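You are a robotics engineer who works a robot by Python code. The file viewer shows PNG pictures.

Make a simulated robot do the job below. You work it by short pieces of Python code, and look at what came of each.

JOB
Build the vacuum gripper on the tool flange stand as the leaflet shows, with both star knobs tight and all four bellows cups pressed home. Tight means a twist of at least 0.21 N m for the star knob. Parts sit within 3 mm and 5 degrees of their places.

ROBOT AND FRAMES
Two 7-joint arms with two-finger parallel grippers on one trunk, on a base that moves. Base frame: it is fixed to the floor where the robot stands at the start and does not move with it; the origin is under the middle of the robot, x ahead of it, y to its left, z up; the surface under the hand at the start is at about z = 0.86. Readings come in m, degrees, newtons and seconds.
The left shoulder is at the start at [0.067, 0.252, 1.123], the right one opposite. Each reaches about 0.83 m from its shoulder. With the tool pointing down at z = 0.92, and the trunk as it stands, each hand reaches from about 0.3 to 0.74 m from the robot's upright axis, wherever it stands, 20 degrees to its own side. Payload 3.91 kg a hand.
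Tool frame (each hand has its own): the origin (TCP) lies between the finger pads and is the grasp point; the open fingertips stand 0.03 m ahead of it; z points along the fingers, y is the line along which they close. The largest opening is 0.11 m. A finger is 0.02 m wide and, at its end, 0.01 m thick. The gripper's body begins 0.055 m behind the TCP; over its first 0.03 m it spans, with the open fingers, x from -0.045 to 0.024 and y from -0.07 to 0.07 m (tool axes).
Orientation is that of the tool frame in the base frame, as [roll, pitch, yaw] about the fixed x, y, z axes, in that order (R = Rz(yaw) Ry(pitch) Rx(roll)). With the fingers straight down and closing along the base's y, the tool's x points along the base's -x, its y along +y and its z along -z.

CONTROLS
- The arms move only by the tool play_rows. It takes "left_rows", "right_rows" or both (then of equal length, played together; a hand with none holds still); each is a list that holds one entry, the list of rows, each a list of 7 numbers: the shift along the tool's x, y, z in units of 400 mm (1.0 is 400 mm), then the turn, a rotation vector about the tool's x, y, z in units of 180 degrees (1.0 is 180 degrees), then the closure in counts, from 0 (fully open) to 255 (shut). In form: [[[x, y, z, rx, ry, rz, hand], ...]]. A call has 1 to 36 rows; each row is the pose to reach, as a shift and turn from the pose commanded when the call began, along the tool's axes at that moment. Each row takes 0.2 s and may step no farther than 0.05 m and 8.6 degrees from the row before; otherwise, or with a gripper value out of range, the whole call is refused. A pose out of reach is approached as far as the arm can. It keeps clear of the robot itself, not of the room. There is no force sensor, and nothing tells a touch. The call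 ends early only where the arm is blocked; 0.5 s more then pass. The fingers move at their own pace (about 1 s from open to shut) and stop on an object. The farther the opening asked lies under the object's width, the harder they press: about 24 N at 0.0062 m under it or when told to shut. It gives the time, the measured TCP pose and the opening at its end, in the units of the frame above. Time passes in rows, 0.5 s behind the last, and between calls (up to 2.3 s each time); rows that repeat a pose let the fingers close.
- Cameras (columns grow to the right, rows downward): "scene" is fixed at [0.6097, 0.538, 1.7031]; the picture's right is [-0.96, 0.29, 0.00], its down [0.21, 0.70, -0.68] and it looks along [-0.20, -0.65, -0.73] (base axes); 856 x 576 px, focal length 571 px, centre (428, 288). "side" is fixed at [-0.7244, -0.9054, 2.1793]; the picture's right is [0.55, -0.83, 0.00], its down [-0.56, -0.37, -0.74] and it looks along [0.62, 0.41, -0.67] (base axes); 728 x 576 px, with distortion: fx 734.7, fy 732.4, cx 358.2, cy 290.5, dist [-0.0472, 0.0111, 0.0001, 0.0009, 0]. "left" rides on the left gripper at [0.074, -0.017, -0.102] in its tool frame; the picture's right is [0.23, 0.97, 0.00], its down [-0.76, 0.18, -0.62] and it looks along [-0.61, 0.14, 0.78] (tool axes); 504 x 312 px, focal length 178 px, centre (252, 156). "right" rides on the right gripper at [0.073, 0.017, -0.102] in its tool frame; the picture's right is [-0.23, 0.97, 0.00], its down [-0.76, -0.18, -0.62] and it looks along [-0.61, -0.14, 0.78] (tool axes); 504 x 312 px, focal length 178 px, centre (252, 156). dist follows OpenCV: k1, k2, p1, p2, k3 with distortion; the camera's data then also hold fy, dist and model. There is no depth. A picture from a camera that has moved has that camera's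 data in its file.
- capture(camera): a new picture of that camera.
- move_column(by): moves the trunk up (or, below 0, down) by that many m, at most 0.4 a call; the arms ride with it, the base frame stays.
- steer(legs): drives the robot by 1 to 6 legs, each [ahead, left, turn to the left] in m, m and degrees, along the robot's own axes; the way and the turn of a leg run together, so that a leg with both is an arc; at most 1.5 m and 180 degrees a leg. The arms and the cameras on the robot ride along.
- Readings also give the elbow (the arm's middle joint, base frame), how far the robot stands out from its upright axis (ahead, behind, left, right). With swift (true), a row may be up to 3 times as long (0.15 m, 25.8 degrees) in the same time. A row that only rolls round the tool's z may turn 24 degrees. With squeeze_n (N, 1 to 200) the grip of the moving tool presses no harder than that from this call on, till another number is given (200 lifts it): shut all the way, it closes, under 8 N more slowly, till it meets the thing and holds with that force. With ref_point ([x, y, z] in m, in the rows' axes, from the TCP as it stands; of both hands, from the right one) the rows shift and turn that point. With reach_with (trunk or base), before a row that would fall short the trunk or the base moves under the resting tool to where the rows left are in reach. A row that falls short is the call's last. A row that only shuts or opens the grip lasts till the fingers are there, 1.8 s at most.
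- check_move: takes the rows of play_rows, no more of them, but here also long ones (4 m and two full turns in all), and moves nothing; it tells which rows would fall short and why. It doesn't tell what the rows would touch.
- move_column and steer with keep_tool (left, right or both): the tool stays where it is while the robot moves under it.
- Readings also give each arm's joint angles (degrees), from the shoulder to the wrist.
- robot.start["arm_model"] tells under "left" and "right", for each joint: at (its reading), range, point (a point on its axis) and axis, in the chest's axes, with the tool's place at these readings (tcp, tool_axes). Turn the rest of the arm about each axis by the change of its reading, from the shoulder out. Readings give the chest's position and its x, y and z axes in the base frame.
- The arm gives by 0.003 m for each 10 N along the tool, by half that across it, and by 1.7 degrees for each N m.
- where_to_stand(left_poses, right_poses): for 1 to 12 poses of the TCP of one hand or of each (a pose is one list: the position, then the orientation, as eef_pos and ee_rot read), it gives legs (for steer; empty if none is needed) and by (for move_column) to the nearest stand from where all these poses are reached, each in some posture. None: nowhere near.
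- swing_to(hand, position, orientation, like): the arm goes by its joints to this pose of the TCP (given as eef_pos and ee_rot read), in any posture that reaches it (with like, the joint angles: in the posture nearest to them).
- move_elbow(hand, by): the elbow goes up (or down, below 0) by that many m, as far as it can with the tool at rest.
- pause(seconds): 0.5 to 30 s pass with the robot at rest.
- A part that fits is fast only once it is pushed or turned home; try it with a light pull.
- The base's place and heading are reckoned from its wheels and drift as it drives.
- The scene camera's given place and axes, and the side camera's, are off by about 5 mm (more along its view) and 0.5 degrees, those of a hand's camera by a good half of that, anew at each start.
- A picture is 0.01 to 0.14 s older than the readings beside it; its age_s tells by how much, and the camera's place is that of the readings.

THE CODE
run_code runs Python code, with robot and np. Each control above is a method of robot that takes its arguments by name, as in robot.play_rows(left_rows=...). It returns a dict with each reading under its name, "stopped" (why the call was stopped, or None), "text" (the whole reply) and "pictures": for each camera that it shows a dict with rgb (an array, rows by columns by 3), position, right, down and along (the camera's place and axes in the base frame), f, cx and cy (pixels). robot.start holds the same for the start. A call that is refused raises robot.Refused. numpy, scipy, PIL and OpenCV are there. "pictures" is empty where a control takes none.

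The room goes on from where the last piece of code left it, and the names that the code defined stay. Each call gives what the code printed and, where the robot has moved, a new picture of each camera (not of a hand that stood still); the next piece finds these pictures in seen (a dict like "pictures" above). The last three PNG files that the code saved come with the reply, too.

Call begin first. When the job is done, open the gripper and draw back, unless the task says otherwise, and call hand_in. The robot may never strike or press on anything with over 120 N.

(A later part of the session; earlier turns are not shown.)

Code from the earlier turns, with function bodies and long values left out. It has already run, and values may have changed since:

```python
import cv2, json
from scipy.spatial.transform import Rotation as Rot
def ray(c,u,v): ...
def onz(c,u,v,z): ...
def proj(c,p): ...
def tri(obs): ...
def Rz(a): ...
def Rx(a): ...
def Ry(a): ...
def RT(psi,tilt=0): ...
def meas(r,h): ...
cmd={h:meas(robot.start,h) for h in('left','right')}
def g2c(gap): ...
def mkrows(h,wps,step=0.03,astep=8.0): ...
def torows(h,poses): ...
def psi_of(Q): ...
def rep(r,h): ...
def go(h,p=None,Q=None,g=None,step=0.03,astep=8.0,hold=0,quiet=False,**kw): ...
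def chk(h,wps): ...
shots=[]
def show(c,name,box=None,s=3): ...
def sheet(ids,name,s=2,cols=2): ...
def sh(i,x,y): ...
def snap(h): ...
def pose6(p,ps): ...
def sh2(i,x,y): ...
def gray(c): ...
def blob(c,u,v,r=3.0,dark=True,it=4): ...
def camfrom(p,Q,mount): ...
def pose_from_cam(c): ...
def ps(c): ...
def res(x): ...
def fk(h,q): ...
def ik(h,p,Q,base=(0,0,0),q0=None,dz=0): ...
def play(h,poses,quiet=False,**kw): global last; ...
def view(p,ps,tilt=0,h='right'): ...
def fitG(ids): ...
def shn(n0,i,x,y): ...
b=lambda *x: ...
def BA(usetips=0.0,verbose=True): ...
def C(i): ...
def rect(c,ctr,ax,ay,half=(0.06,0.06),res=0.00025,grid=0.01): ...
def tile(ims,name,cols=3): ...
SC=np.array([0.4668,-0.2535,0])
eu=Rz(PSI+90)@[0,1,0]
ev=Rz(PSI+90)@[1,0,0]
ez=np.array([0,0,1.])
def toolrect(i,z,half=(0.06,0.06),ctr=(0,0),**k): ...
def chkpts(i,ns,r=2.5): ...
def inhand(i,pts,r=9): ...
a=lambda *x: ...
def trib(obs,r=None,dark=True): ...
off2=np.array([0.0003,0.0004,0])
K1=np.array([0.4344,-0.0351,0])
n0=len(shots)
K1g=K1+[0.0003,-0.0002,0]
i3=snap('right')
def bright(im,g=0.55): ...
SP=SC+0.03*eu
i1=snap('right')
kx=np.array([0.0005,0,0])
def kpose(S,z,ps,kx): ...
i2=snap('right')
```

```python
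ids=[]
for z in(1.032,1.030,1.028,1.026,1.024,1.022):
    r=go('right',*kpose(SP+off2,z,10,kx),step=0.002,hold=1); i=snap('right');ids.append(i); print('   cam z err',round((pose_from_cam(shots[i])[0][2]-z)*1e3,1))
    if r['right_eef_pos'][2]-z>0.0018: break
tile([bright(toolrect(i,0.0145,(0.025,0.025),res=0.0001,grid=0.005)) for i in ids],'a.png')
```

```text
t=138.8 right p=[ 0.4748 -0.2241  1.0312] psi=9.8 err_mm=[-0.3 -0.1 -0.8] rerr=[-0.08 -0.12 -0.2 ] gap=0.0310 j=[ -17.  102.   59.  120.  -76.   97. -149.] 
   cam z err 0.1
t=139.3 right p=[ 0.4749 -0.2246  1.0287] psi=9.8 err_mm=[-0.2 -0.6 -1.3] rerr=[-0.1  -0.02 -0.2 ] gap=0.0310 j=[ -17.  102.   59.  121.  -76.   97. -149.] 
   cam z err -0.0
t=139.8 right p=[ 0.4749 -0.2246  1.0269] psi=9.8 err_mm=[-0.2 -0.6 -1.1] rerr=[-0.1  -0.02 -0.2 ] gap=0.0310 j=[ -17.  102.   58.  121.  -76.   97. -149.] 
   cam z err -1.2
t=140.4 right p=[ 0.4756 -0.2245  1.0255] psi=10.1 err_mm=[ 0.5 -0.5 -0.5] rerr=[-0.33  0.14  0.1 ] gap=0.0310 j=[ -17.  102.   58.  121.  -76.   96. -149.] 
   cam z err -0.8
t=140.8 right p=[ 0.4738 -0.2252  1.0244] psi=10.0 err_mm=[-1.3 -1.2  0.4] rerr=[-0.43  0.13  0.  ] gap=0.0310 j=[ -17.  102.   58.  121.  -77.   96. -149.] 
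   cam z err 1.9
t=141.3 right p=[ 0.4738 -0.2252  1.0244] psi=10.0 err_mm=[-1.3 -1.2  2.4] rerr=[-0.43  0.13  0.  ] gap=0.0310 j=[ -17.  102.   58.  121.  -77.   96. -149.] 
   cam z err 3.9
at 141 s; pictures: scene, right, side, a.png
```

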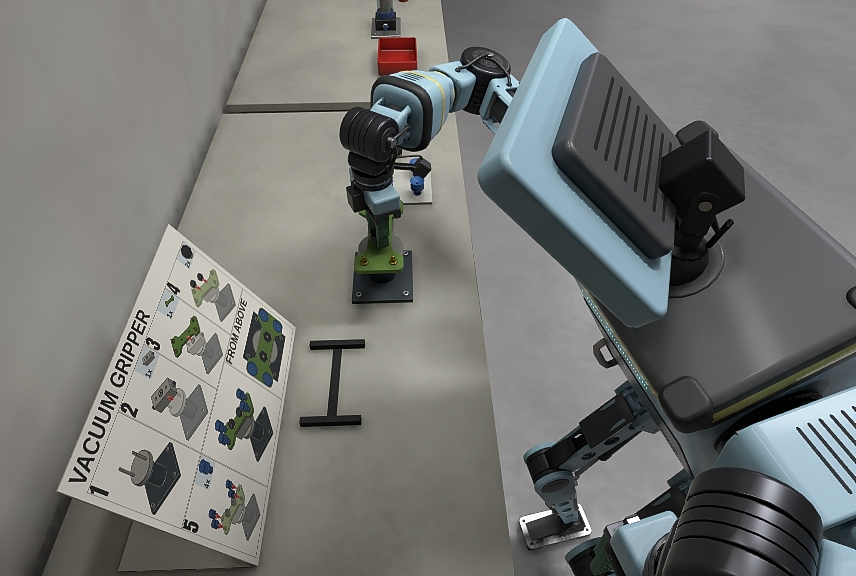

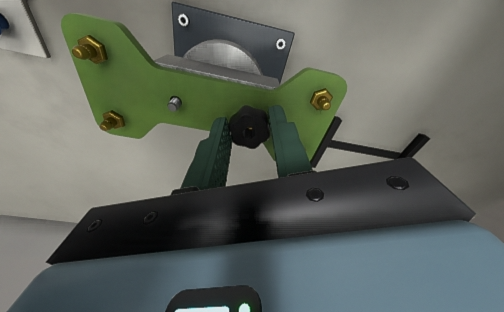

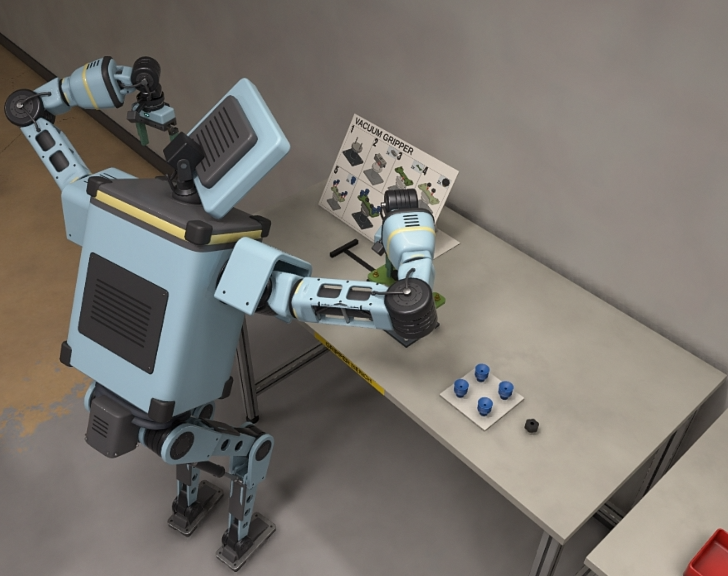

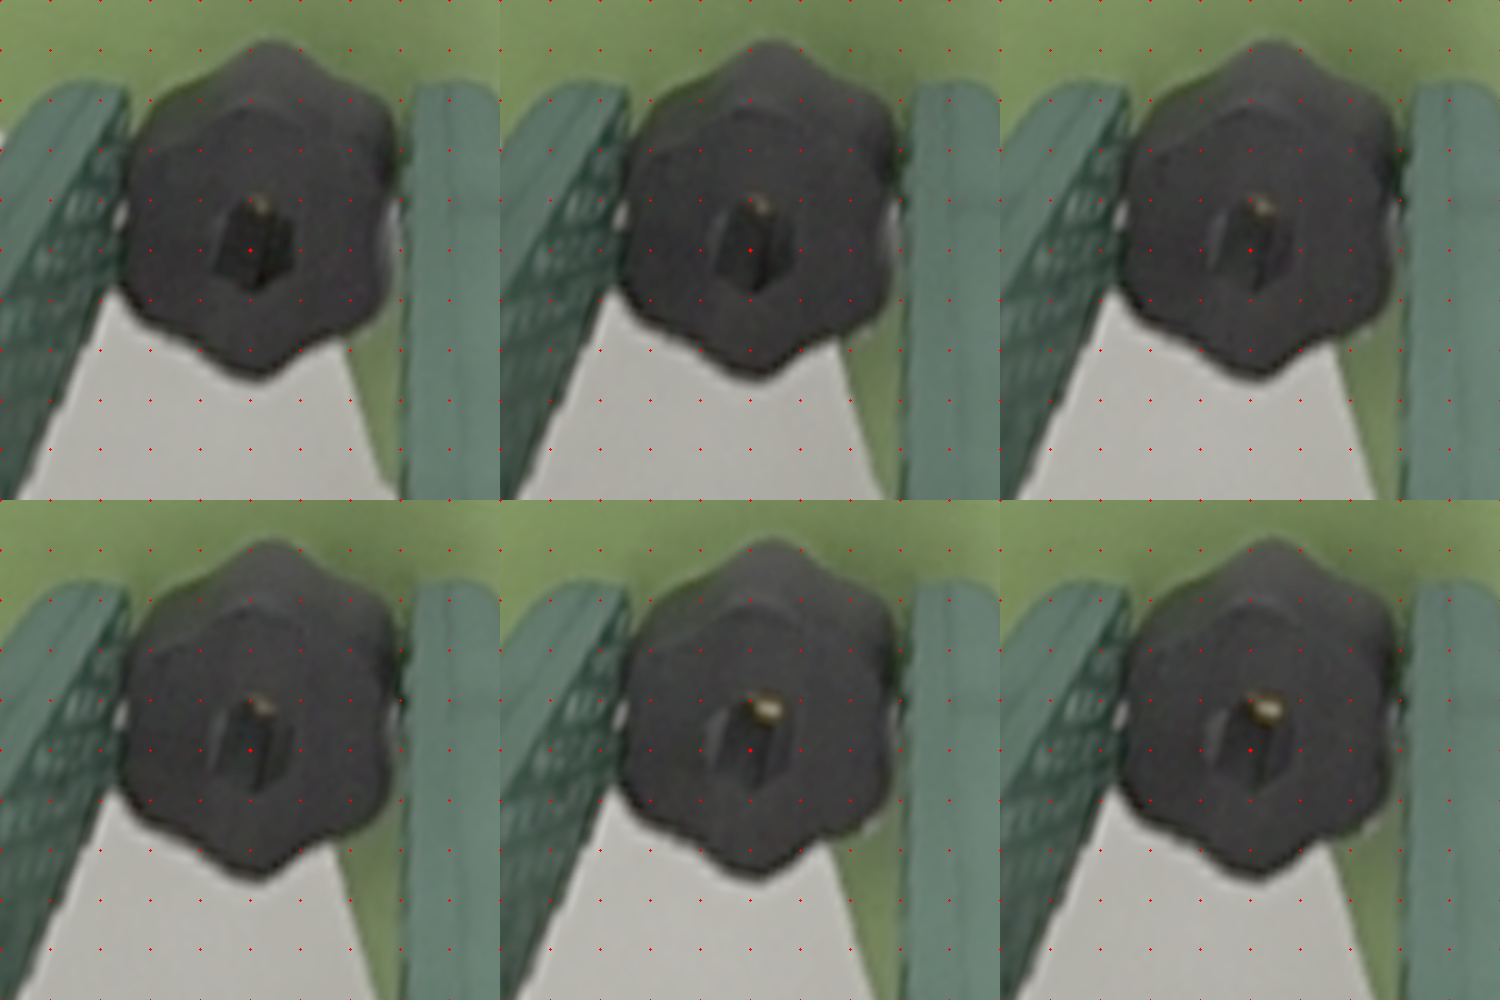

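```python
def turn(S,z0,z1,ps0,ps1,kx,g=255,astep=7.5,hold=1,**kw):
    n=max(1,int(np.ceil(abs(ps1-ps0)/astep)))
    poses=[(*kpose(S,z0+(z1-z0)*k/n,ps0+(ps1-ps0)*k/n,kx),g) for k in range(1,n+1)]
    return play('right',poses+[poses[-1]]*hold,**kw)
ids=[];ps=10;z=1.023
for k in range(5):
    r=turn(SP+off2,z,z-0.0002,ps,ps-60,kx);ps-=60;z-=0.0002
    i=snap('right');ids.append(i); print('   cam z',round(pose_from_cam(shots[i])[0][2],4))
    if abs(r['right_ee_rot'][2]-Rot.from_matrix(cmd['right'][1]).as_euler('xyz',degrees=True)[2])%360>0.9 and k<0: break
tile([bright(toolrect(i,0.0145,(0.025,0.025),res=0.0001,grid=0.005)) for i in ids],'a.png')
```

```text
t=143.3 right p=[ 0.474  -0.2252  1.0242] psi=-49.9 err_mm=[-1.  -0.8  1.4] rerr=[-0.13  0.15  0.1 ] gap=0.0310 j=[-17. 102.  58. 121. -77.  96. -89.] 
   cam z 1.0247
t=145.2 right p=[ 0.474  -0.2252  1.024 ] psi=-109.7 err_mm=[-0.5 -0.7  1.4] rerr=[0.  0.  0.3] gap=0.0310 j=[-16. 102.  56. 121. -76.  96. -30.] 
   cam z 1.025
t=147.1 right p=[ 0.4736 -0.225   1.0238] psi=-170.0 err_mm=[-0.5 -0.9  1.4] rerr=[ 0.12 -0.08  0.  ] gap=0.0310 j=[-16. 102.  56. 121. -77.  95.  31.] 
   cam z 1.0238
t=149.0 right p=[ 0.4736 -0.2251  1.0236] psi=129.9 err_mm=[-0.7 -1.4  1.4] rerr=[ 0.06 -0.08 -0.1 ] gap=0.0310 j=[-13. 102.  53. 121. -76.  95.  91.] 
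   cam z 1.0234
t=150.9 right p=[ 0.4735 -0.225   1.0234] psi=70.1 err_mm=[-1.3 -1.4  1.4] rerr=[-0.22 -0.03  0.1 ] gap=0.0310 j=[-13. 102.  52. 121. -77.  94. 150.] 
   cam z 1.0236
at 151 s; pictures: scene, right, side, a.png
```

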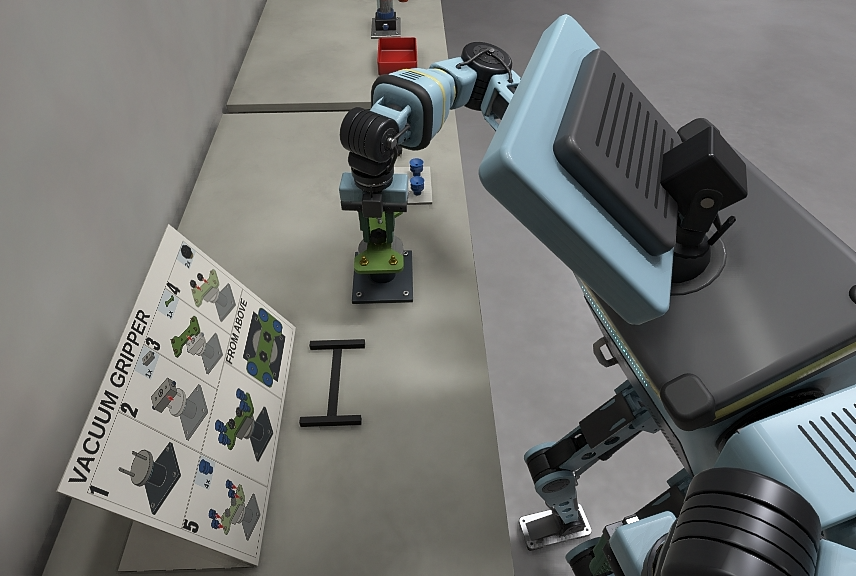

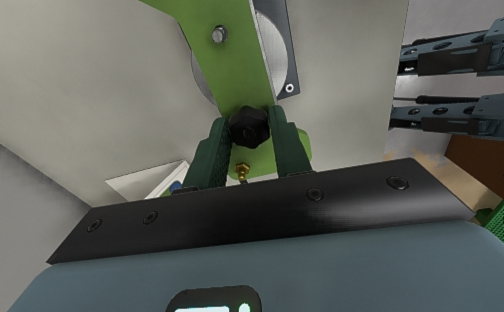

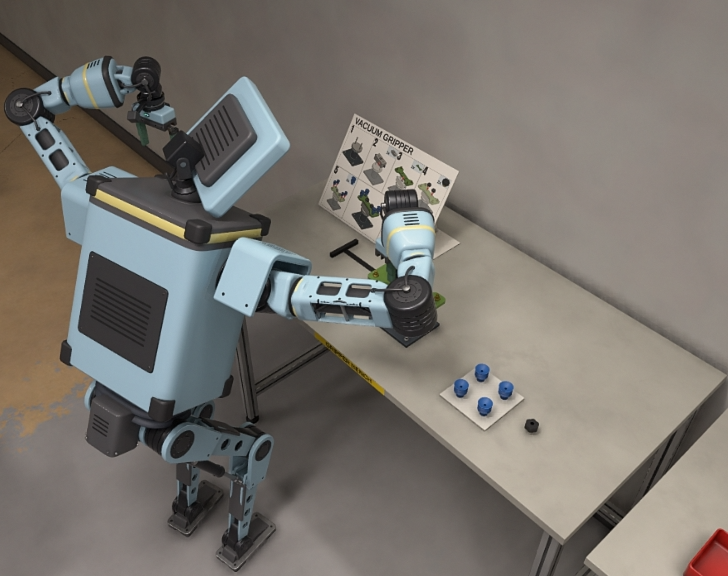

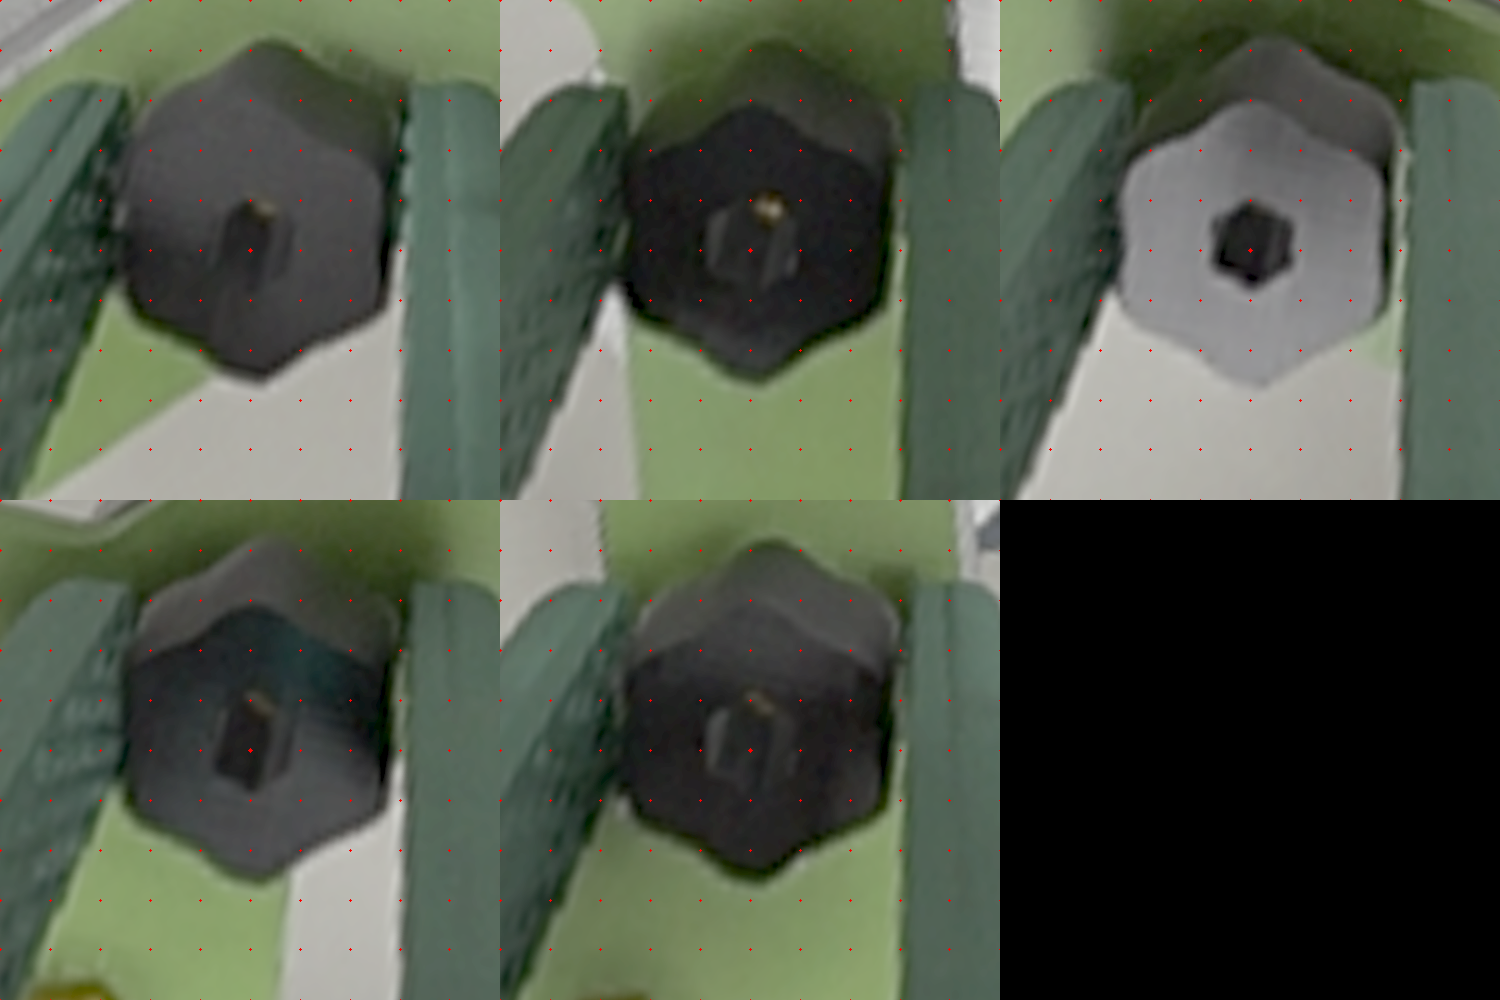

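```python
r=go('right',*kpose(SP,1.0235,-290,kx),hold=1)
r=go('right',*kpose(SP,1.0265,-290,kx),step=0.002,hold=2); i1=snap('right'); print('   cam z',round(pose_from_cam(shots[i1])[0][2],4))
r=go('right',*kpose(SP,1.0235,-290,kx),step=0.002,hold=1); i2=snap('right')
tile([bright(toolrect(i,0.0145,(0.025,0.025),res=0.0001,grid=0.005)) for i in (i1,i2)],'a.png',2)
```

```text
t=151.3 right p=[ 0.4735 -0.225   1.0234] psi=70.1 err_mm=[-1.  -1.  -0.1] rerr=[-0.22 -0.03  0.1 ] gap=0.0310 j=[-13. 102.  52. 121. -77.  94. 151.] 
t=152.2 right p=[ 0.4735 -0.2251  1.0234] psi=70.0 err_mm=[-1.  -1.1 -3.1] rerr=[-0.22 -0.03  0.  ] gap=0.0310 j=[-13. 102.  52. 121. -77.  94. 151.] 
   cam z 1.0237
t=152.9 right p=[ 0.4735 -0.2251  1.0234] psi=70.0 err_mm=[-1.  -1.1 -0.1] rerr=[-0.22 -0.03  0.  ] gap=0.0310 j=[-13. 102.  52. 121. -77.  94. 151.]
at 153 s; pictures: scene, side, a.png
```

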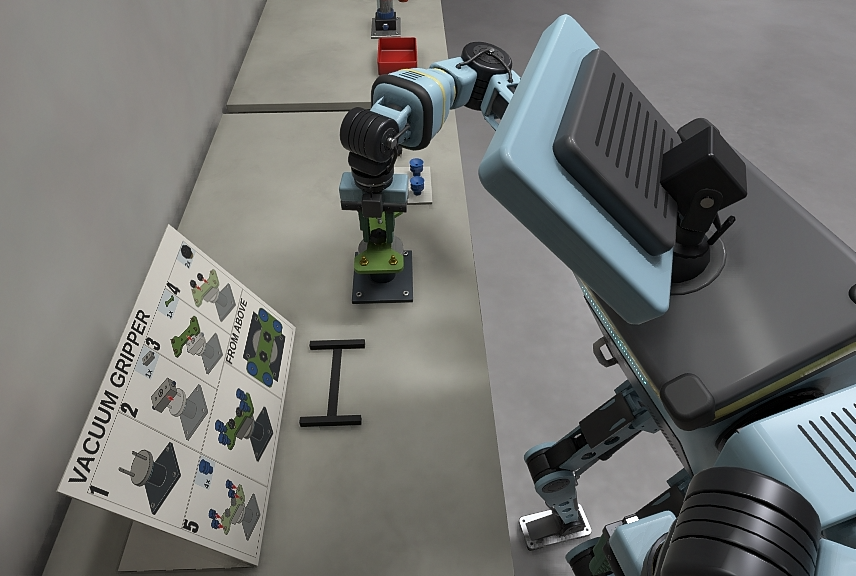

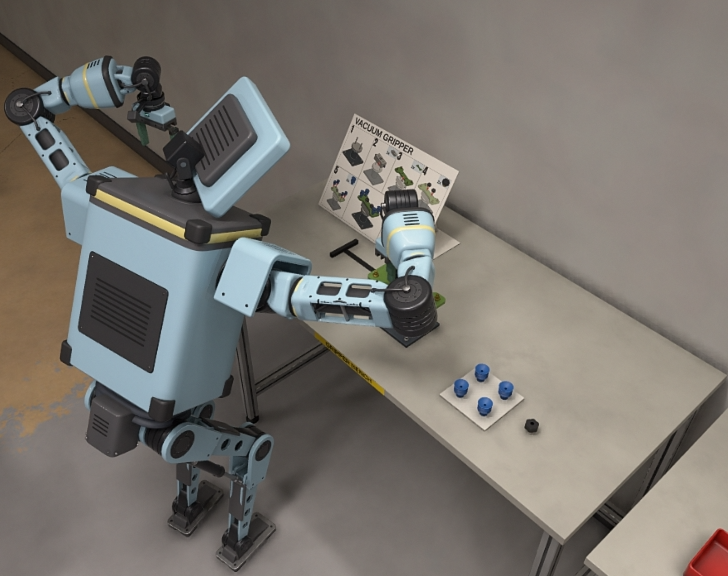

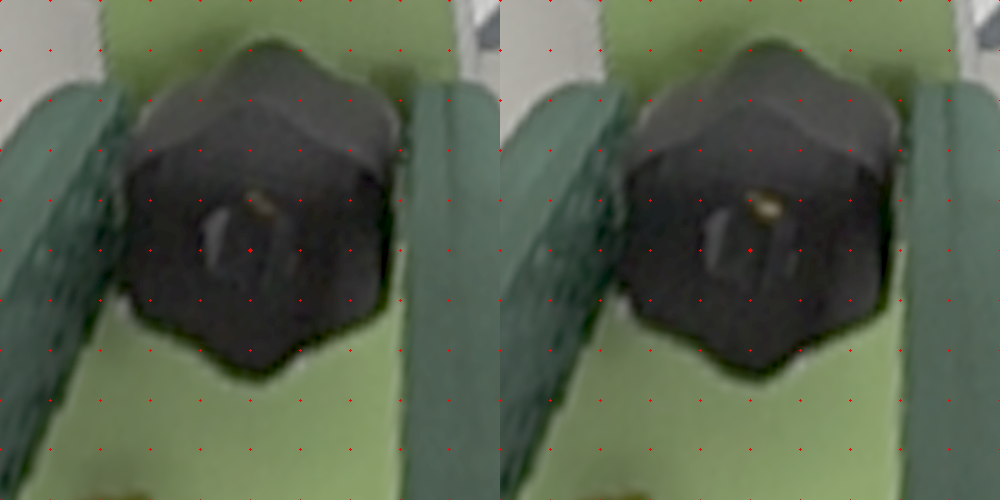

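```python
k0=np.zeros(3)
def kangle(i,zt):
    im=toolrect(i,zt,(0.025,0.025),res=0.0001,grid=0).astype(np.float32)
    im=cv2.GaussianBlur(np.sqrt(im),(0,0),4)
    best=[]
    ph=np.radians(np.arange(205,336,3.))
    for th in np.arange(-30,30,1.):
        b=(-1,)
        for cx in np.arange(-15,16,3):
            for cy in np.arange(-21,22,3):
                r=134+7.5*np.cos(6*(ph-np.radians(270+th)))
                def sm(rr): return im[np.round(250-cy-rr*np.sin(ph)).astype(int),np.round(250+cx+rr*np.cos(ph)).astype(int)]
                s=np.sqrt(np.linalg.norm(sm(r+4)-sm(r-4),axis=1)).mean()
                if s>b[0]: b=(s,th,cy/10,cx/10)
        best.append(b)
    return max(best)[1:]
for i in range(77,83): print(i,kangle(i,0.0145))
def rewind(S,z,ps0,ps1):
    go('right',g=g2c(0.043),hold=1,quiet=True)
    go('right',*kpose(S,z,ps0,k0),quiet=True)
    turn(S,z,z,ps0,ps1,k0,g=g2c(0.043),astep=20,hold=1,quiet=True)
def stroke(S,z,sq=15,ps0=10,steps=(-75,)*4,zt=0.0145):
    r=go('right',g=255,hold=3,squeeze_n=sq); ps=ps0; ids=[snap('right')]; a0=kangle(ids[0],zt); print('   start',a0)
    for d in steps:
        dz=d/360*0.00125
        r=turn(S,z,z+dz,ps,ps+d,k0); ps+=d; z+=dz
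        ids.append(snap('right')); a=kangle(ids[-1],zt); print('   knob',a)
        if abs((a[0]-a0[0]+30)%60-30)>6: print('SLIP');break
    tile([bright(toolrect(i,zt,(0.025,0.025),res=0.00015,grid=0.005)) for i in ids],'a.png',5)
    return z,ps
z=1.024; rewind(SP,z,-290,10); z,ps=stroke(SP,z)
```

```text
77 (np.float64(-1.0), np.float64(1.2), np.float64(0.6))
78 (np.float64(1.0), np.float64(1.2), np.float64(0.3))
79 (np.float64(1.0), np.float64(0.6), np.float64(0.0))
80 (np.float64(1.0), np.float64(0.9), np.float64(0.3))
81 (np.float64(-1.0), np.float64(1.2), np.float64(0.6))
82 (np.float64(-1.0), np.float64(1.2), np.float64(0.6))
t=159.2 right p=[ 0.4748 -0.2247  1.0233] psi=10.1 err_mm=[ 0.5 -0.2 -0.7] rerr=[0.08 0.12 0.1 ] gap=0.0314 j=[ -17.  102.   58.  121.  -76.   96. -149.] 
   start (np.float64(1.0), np.float64(0.6), np.float64(0.3))
t=161.6 right p=[ 0.475  -0.2241  1.023 ] psi=-65.0 err_mm=[ 0.7  0.4 -0.7] rerr=[ 0.13 -0.05 -0.  ] gap=0.0314 j=[-18. 101.  58. 121. -77.  96. -74.] 
   knob (np.float64(1.0), np.float64(0.6), np.float64(0.3))
t=164.0 right p=[ 0.4746 -0.2244  1.022 ] psi=-140.2 err_mm=[ 0.3  0.1 -1.5] rerr=[-0.01 -0.14 -0.2 ] gap=0.0314 j=[-12. 102.  53. 121. -76.  95.   1.] 
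   knob (np.float64(1.0), np.float64(0.0), np.float64(0.6))
t=166.3 right p=[ 0.4746 -0.2249  1.0218] psi=145.0 err_mm=[ 0.3 -0.4 -1.4] rerr=[-0.14 -0.02 -0.  ] gap=0.0314 j=[-10. 103.  50. 121. -76.  94.  76.] 
   knob (np.float64(1.0), np.float64(0.3), np.float64(0.3))
t=168.6 right p=[ 0.4732 -0.2254  1.0222] psi=69.9 err_mm=[-1.1 -0.9 -0.8] rerr=[-0.21  0.29 -0.1 ] gap=0.0314 j=[-10. 103.  50. 121. -76.  94. 150.] 
   knob (np.float64(1.0), np.float64(0.6), np.float64(0.6))
at 169 s; pictures: scene, side, a.png
```

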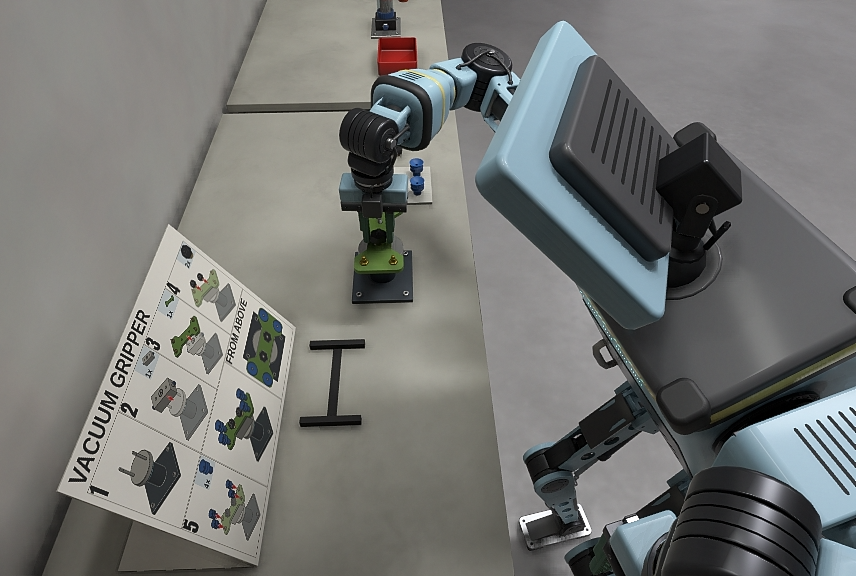

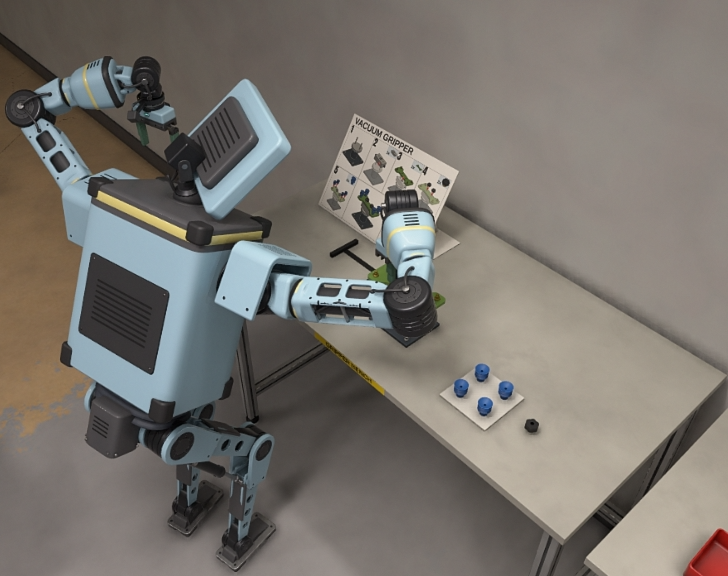

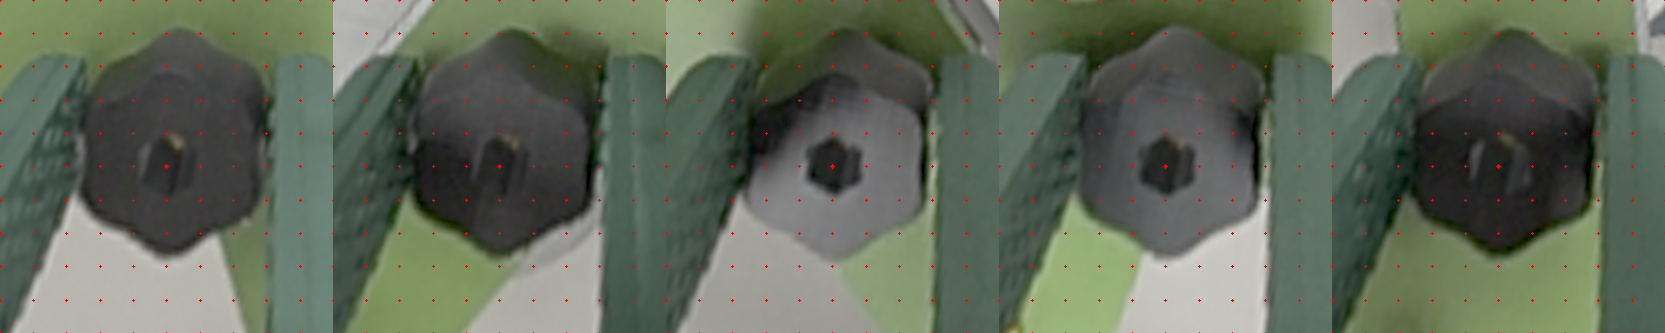

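```python
for k in range(5):
    rewind(SP,z,ps,10); z,ps=stroke(SP,z,steps=(-50,)*6)
    if ps>-289 or abs(kangle(len(shots)-1,0.0145)[0])>7: break
print(z,ps)
```

```text
t=175.2 right p=[ 0.473  -0.226   1.0228] psi=10.1 err_mm=[-1.3 -1.5 -0.2] rerr=[ 0.03 -0.2   0.1 ] gap=0.0312 j=[ -20.  101.   61.  121.  -77.   96. -149.] 
   start (np.float64(1.0), np.float64(1.5), np.float64(0.3))
t=177.1 right p=[ 0.473  -0.2261  1.0227] psi=-40.2 err_mm=[-1.3 -1.6 -0.1] rerr=[-0.19 -0.23 -0.2 ] gap=0.0312 j=[-17. 102.  57. 121. -77.  96. -99.] 
   knob (np.float64(1.0), np.float64(1.5), np.float64(0.6))
t=178.8 right p=[ 0.4729 -0.2261  1.0225] psi=-90.0 err_mm=[-1.4 -1.6 -0.1] rerr=[-0.2 -0.  -0. ] gap=0.0312 j=[-17. 102.  57. 121. -77.  96. -49.] 
   knob (np.float64(1.0), np.float64(1.5), np.float64(0.3))
t=180.5 right p=[ 0.4729 -0.2261  1.0223] psi=-139.9 err_mm=[-1.4 -1.6 -0.1] rerr=[-0.05  0.22  0.1 ] gap=0.0312 j=[-16. 102.  56. 121. -77.  96.   1.] 
   knob (np.float64(1.0), np.float64(0.9), np.float64(0.0))
t=182.2 right p=[ 0.4746 -0.2258  1.0205] psi=169.8 err_mm=[ 0.3 -1.3 -1.8] rerr=[ 0.04  0.2  -0.2 ] gap=0.0312 j=[-13. 102.  52. 121. -76.  95.  51.] 
   knob (np.float64(1.0), np.float64(1.2), np.float64(0.3))
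t=183.9 right p=[ 0.4746 -0.2257  1.0204] psi=119.8 err_mm=[ 0.3 -1.2 -1.7] rerr=[ 0.17  0.1  -0.2 ] gap=0.0312 j=[-12. 102.  52. 121. -76.  94. 101.] 
   knob (np.float64(1.0), np.float64(1.2), np.float64(0.3))
t=185.6 right p=[ 0.4747 -0.2257  1.0202] psi=70.1 err_mm=[ 0.4 -1.2 -1.7] rerr=[ 0.19 -0.07  0.1 ] gap=0.0312 j=[-12. 102.  51. 121. -76.  94. 150.] 
   knob (np.float64(1.0), np.float64(1.5), np.float64(0.6))
t=191.8 right p=[ 0.4734 -0.2258  1.0217] psi=10.3 err_mm=[-0.9 -1.3 -0.2] rerr=[-0.  -0.   0.3] gap=0.0314 j=[ -16.  102.   57.  121.  -77.   96. -149.] 
   start (np.float64(-1.0), np.float64(0.9), np.float64(0.3))
t=193.6 right p=[ 0.4735 -0.2256  1.0215] psi=-40.0 err_mm=[-0.8 -1.1 -0.2] rerr=[-0.13 -0.15 -0.  ] gap=0.0314 j=[-15. 102.  56. 121. -77.  96. -99.] 
   knob (np.float64(1.0), np.float64(0.6), np.float64(0.3))
t=195.5 right p=[ 0.4737 -0.2255  1.0214] psi=-89.8 err_mm=[-0.6 -1.  -0.2] rerr=[-0.2  0.1  0.2] gap=0.0314 j=[-19. 102.  59. 121. -78.  96. -49.] 
   knob (np.float64(1.0), np.float64(0.9), np.float64(0.6))
t=197.3 right p=[ 0.4738 -0.2256  1.0212] psi=-140.1 err_mm=[-0.5 -1.1 -0.2] rerr=[ 0.01  0.14 -0.1 ] gap=0.0314 j=[-15. 102.  55. 121. -77.  95.   1.] 
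   knob (np.float64(1.0), np.float64(0.3), np.float64(0.6))
t=199.0 right p=[ 0.4738 -0.2254  1.02  ] psi=169.8 err_mm=[-0.5 -0.9 -1.2] rerr=[-0.   0.  -0.2] gap=0.0314 j=[-10. 102.  51. 121. -76.  94.  51.] 
   knob (np.float64(-1.0), np.float64(0.3), np.float64(0.9))
t=200.7 right p=[ 0.4736 -0.2255  1.0198] psi=119.9 err_mm=[-0.7 -1.  -1.2] rerr=[ 0.09  0.05 -0.1 ] gap=0.0314 j=[ -7. 103.  47. 121. -75.  93. 100.] 
   knob (np.float64(1.0), np.float64(0.6), np.float64(0.3))
t=202.4 right p=[ 0.4735 -0.2255  1.0197] psi=69.8 err_mm=[-0.8 -1.  -1.2] rerr=[ 0.19 -0.07 -0.2 ] gap=0.0314 j=[ -6. 103.  46. 121. -75.  93. 150.] 
   knob (np.float64(1.0), np.float64(0.6), np.float64(0.3))
t=208.8 right p=[ 0.4754 -0.224   1.0198] psi=10.2 err_mm=[ 1.1  0.5 -1.1] rerr=[-0.08 -0.12  0.2 ] gap=0.0311 j=[ -12.  102.   54.  121.  -76.   95. -150.] 
   start (np.float64(-1.0), np.float64(1.2), np.float64(0.3))
t=210.6 right p=[ 0.4753 -0.2244  1.0196] psi=-40.2 err_mm=[ 1.   0.1 -1.1] rerr=[-0.13 -0.15 -0.2 ] gap=0.0311 j=[-12. 102.  53. 121. -76.  95. -99.] 
   knob (np.float64(1.0), np.float64(1.2), np.float64(0.3))
t=212.3 right p=[ 0.475  -0.2245  1.0195] psi=-90.2 err_mm=[ 0.7 -0.  -1. ] rerr=[-0.3  0.1 -0.2] gap=0.0311 j=[-10. 102.  51. 121. -76.  95. -49.] 
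   knob (np.float64(1.0), np.float64(1.5), np.float64(0.3))
t=214.0 right p=[ 0.4731 -0.2253  1.0196] psi=-139.9 err_mm=[-1.2 -0.8 -0.8] rerr=[-0.05  0.22  0.1 ] gap=0.0311 j=[-10. 102.  50. 121. -76.  95.   0.] 
   knob (np.float64(1.0), np.float64(0.9), np.float64(0.0))
t=215.7 right p=[ 0.473  -0.225   1.0194] psi=170.0 err_mm=[-1.3 -0.5 -0.8] rerr=[0.05 0.3  0.  ] gap=0.0311 j=[ -9. 103.  50. 121. -75.  94.  50.] 
   knob (np.float64(1.0), np.float64(0.9), np.float64(0.0))
t=217.4 right p=[ 0.4733 -0.2238  1.0188] psi=120.2 err_mm=[-1.   0.7 -1.2] rerr=[0.22 0.01 0.2 ] gap=0.0311 j=[ -5. 103.  45. 121. -75.  93. 100.] 
   knob (np.float64(1.0), np.float64(1.2), np.float64(0.3))
t=219.5 right p=[ 0.4735 -0.2243  1.0187] psi=70.1 err_mm=[-0.8  0.2 -1.1] rerr=[-0.28  0.1   0.1 ] gap=0.0303 j=[ -4. 104.  44. 121. -75.  93. 150.] 
   knob (np.float64(11.0), np.float64(0.6), np.float64(0.3))
SLIP
1.019833333333335 -290
at 220 s; pictures: scene, right, side, a.png
```

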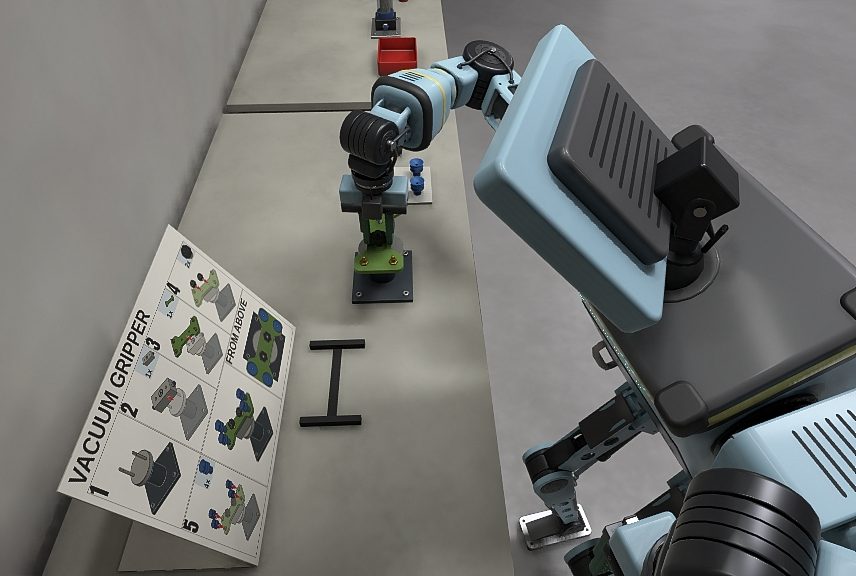

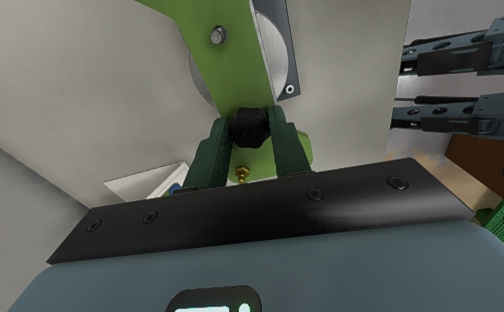

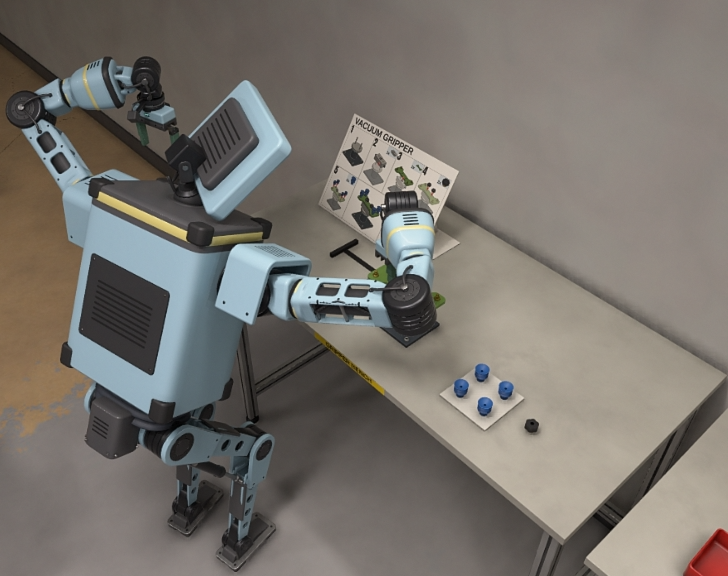

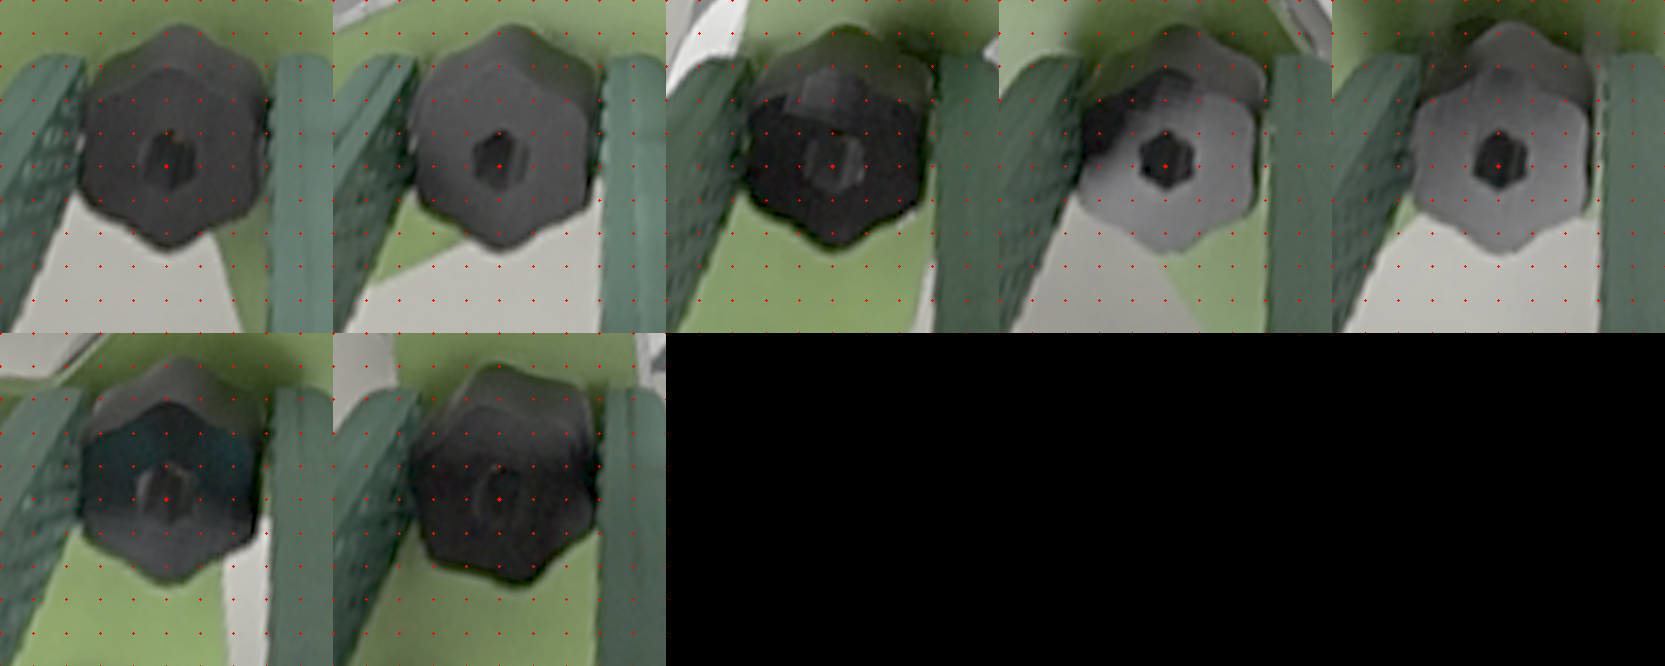

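```python
rewind(SP,z,ps,-122); i0=snap('right'); print('open',kangle(i0,0.0145))
r=go('right',g=255,hold=3,squeeze_n=30); ids=[i0,snap('right')]; print(kangle(ids[-1],0.0145),r['right_joint angles'])
ps=-122
for d in (0.5,0.5,1,1,2,3,4,4):
    r=go('right',*kpose(SP,z,ps-d,k0),quiet=True); ps-=d; ids.append(snap('right'))
    print(ps,'psi',round(psi_of(meas(r,'right')[1]),2),'lag',round(psi_of(meas(r,'right')[1])-ps,2),'camlag',round(psi_of(pose_from_cam(shots[-1])[1])-ps,2),'gap',r['right_finger_gap'],r['right_joint angles'],kangle(ids[-1],0.0145)[0])
tile([bright(toolrect(i,0.0145,(0.025,0.025),res=0.00015,grid=0.005)) for i in ids],'a.png',5); print(ids)
```

```text
open (np.float64(25.0), np.float64(0.0), np.float64(0.0))
t=224.6 right p=[ 0.4751 -0.2248  1.018 ] psi=-121.9 err_mm=[ 0.8 -0.3 -1.8] rerr=[-0.17  0.11  0.1 ] gap=0.0279 j=[ -7. 103.  48. 121. -75.  94. -18.] 
(np.float64(25.0), np.float64(0.0), np.float64(0.3)) [-7.3, 103.0, 48.2, 121.0, -75.2, 94.4, -17.6]
-122.5 psi -122.5 lag -0.0 camlag 0.04 gap 0.0278 [-7.3, 103.0, 48.2, 121.0, -75.2, 94.4, -17.1] 25.0
-123.0 psi -123.0 lag -0.0 camlag -0.01 gap 0.0274 [-7.2, 102.9, 48.2, 121.0, -75.2, 94.4, -16.6] 25.0
-124.0 psi -124.2 lag -0.2 camlag -0.04 gap 0.0273 [-7.1, 102.9, 48.1, 121.0, -75.2, 94.4, -15.6] 28.0
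-125.0 psi -124.5 lag 0.5 camlag 0.51 gap 0.0272 [-7.0, 102.9, 48.0, 121.1, -75.2, 94.4, -15.1] 28.0
-127.0 psi -126.5 lag 0.5 camlag 0.52 gap 0.0268 [-7.0, 103.0, 47.9, 121.0, -75.1, 94.3, -13.2] 28.0
-130.0 psi -129.6 lag 0.4 camlag 0.53 gap 0.0268 [-6.7, 103.0, 47.6, 121.0, -75.1, 94.3, -10.1] 28.0
-134.0 psi -133.3 lag 0.7 camlag 0.67 gap 0.0268 [-6.5, 103.2, 47.3, 121.0, -75.0, 94.1, -6.3] -30.0
-138.0 psi -137.3 lag 0.7 camlag 0.66 gap 0.0268 [-6.2, 103.1, 47.0, 121.0, -75.0, 94.1, -2.4] -30.0
[110, 111, 112, 113, 114, 115, 116, 117, 118, 119]
at 229 s; pictures: scene, right, side, a.png
```

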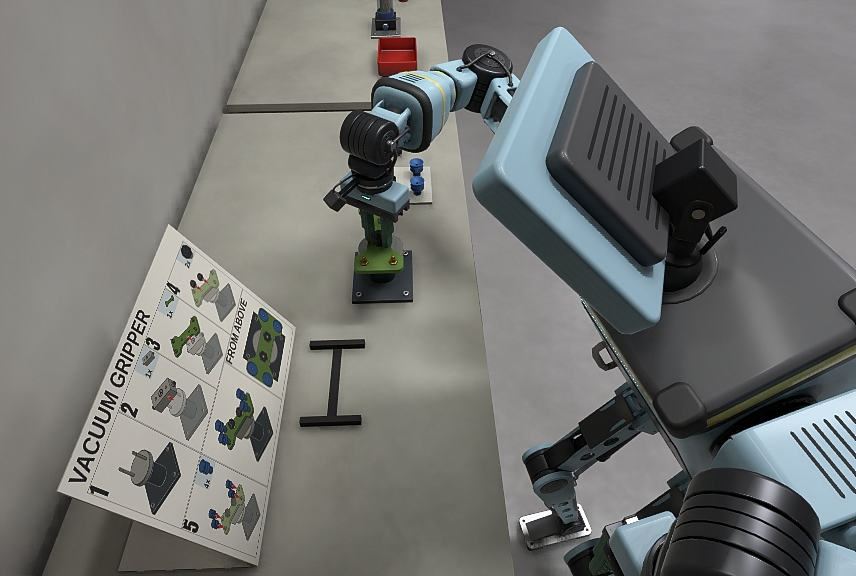

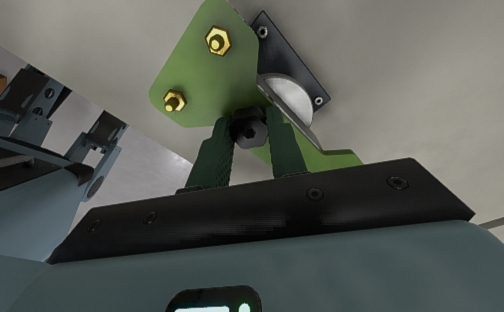

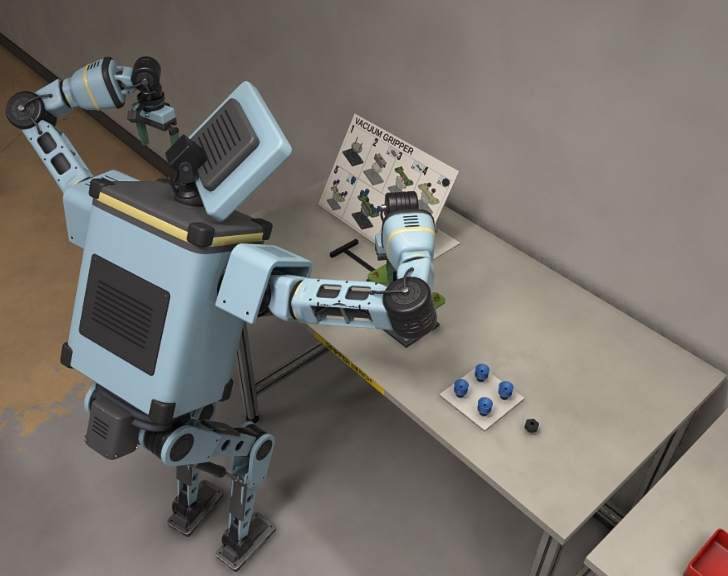

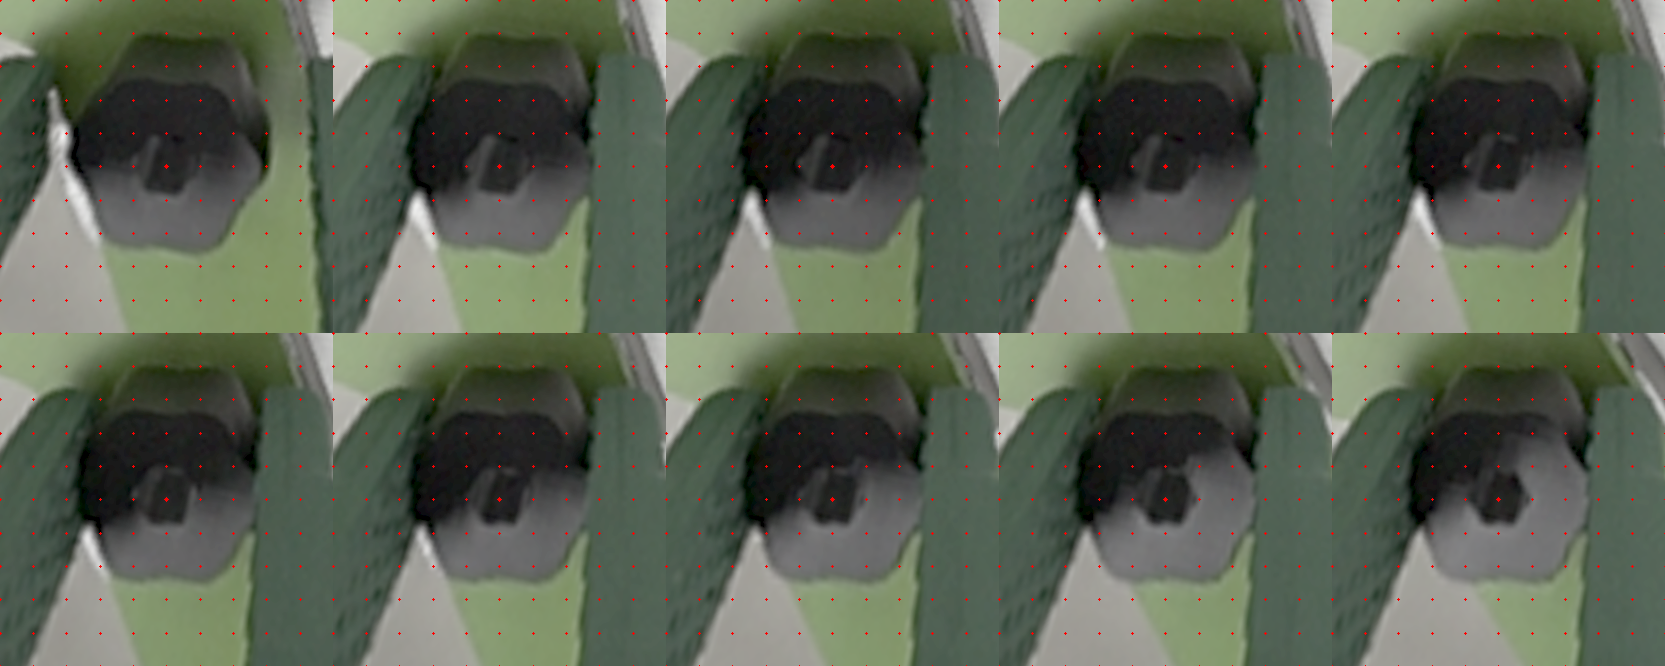

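```python
r=go('right',g=g2c(0.045),hold=2); i=snap('right'); print('lag after release',psi_of(meas(r,'right')[1])-ps,psi_of(pose_from_cam(shots[i])[1])-ps,kangle(i,0.0145))
k1final=(ps,kangle(i,0.0145)[0])
go('right',SP+[0,0,1.09],step=0.02)
go('right',[0.40,-0.45,1.09],RT(-105),g=0)
n0=len(shots)
view([0.36,-0.52,1.0],-105)
view([0.34,-0.62,0.99],-105)
print(n0); sheet([n0,n0+1],'a.png',1.5)
```

```text
t=230.7 right p=[ 0.4751 -0.2249  1.0182] psi=-138.0 err_mm=[ 0.8 -0.4 -1.6] rerr=[-0.13  0.15 -0.  ] gap=0.0448 j=[ -6. 103.  47. 121. -75.  94.  -2.] 
lag after release 0.0 0.07574563002921764 (np.float64(-29.0), np.float64(0.3), np.float64(-0.6))
t=231.9 right p=[ 0.4748 -0.2256  1.0892] psi=-138.0 err_mm=[ 0.5 -1.1 -0.8] rerr=[-0.07  0.07 -0.  ] gap=0.0448 j=[  0. 107.  50. 116. -67. 101.  -3.] 
t=235.2 right p=[ 0.3994 -0.4498  1.0881] psi=-105.0 err_mm=[-0.6  0.2 -1.9] rerr=[0.15 0.17 0.  ] gap=0.1099 j=[ 67. 112. -28.  95. -72. 100. -80.] 
t=236.7 right p=[ 0.3584 -0.5202  0.9988] psi=-105.2 err_mm=[-1.6 -0.2 -1.2] rerr=[ 0.27  0.24 -0.2 ] gap=0.1099 j=[ 73. 115. -53.  90. -72.  84. -94.] 
t=238.0 right p=[ 0.3394 -0.6199  0.9898] psi=-105.2 err_mm=[-0.6  0.1 -0.2] rerr=[ 0.27  0.24 -0.2 ] gap=0.1099 j=[  72.  106.  -51.   63.  -77.   89. -113.] 
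121
at 238 s; pictures: scene, right, side, a.png
```

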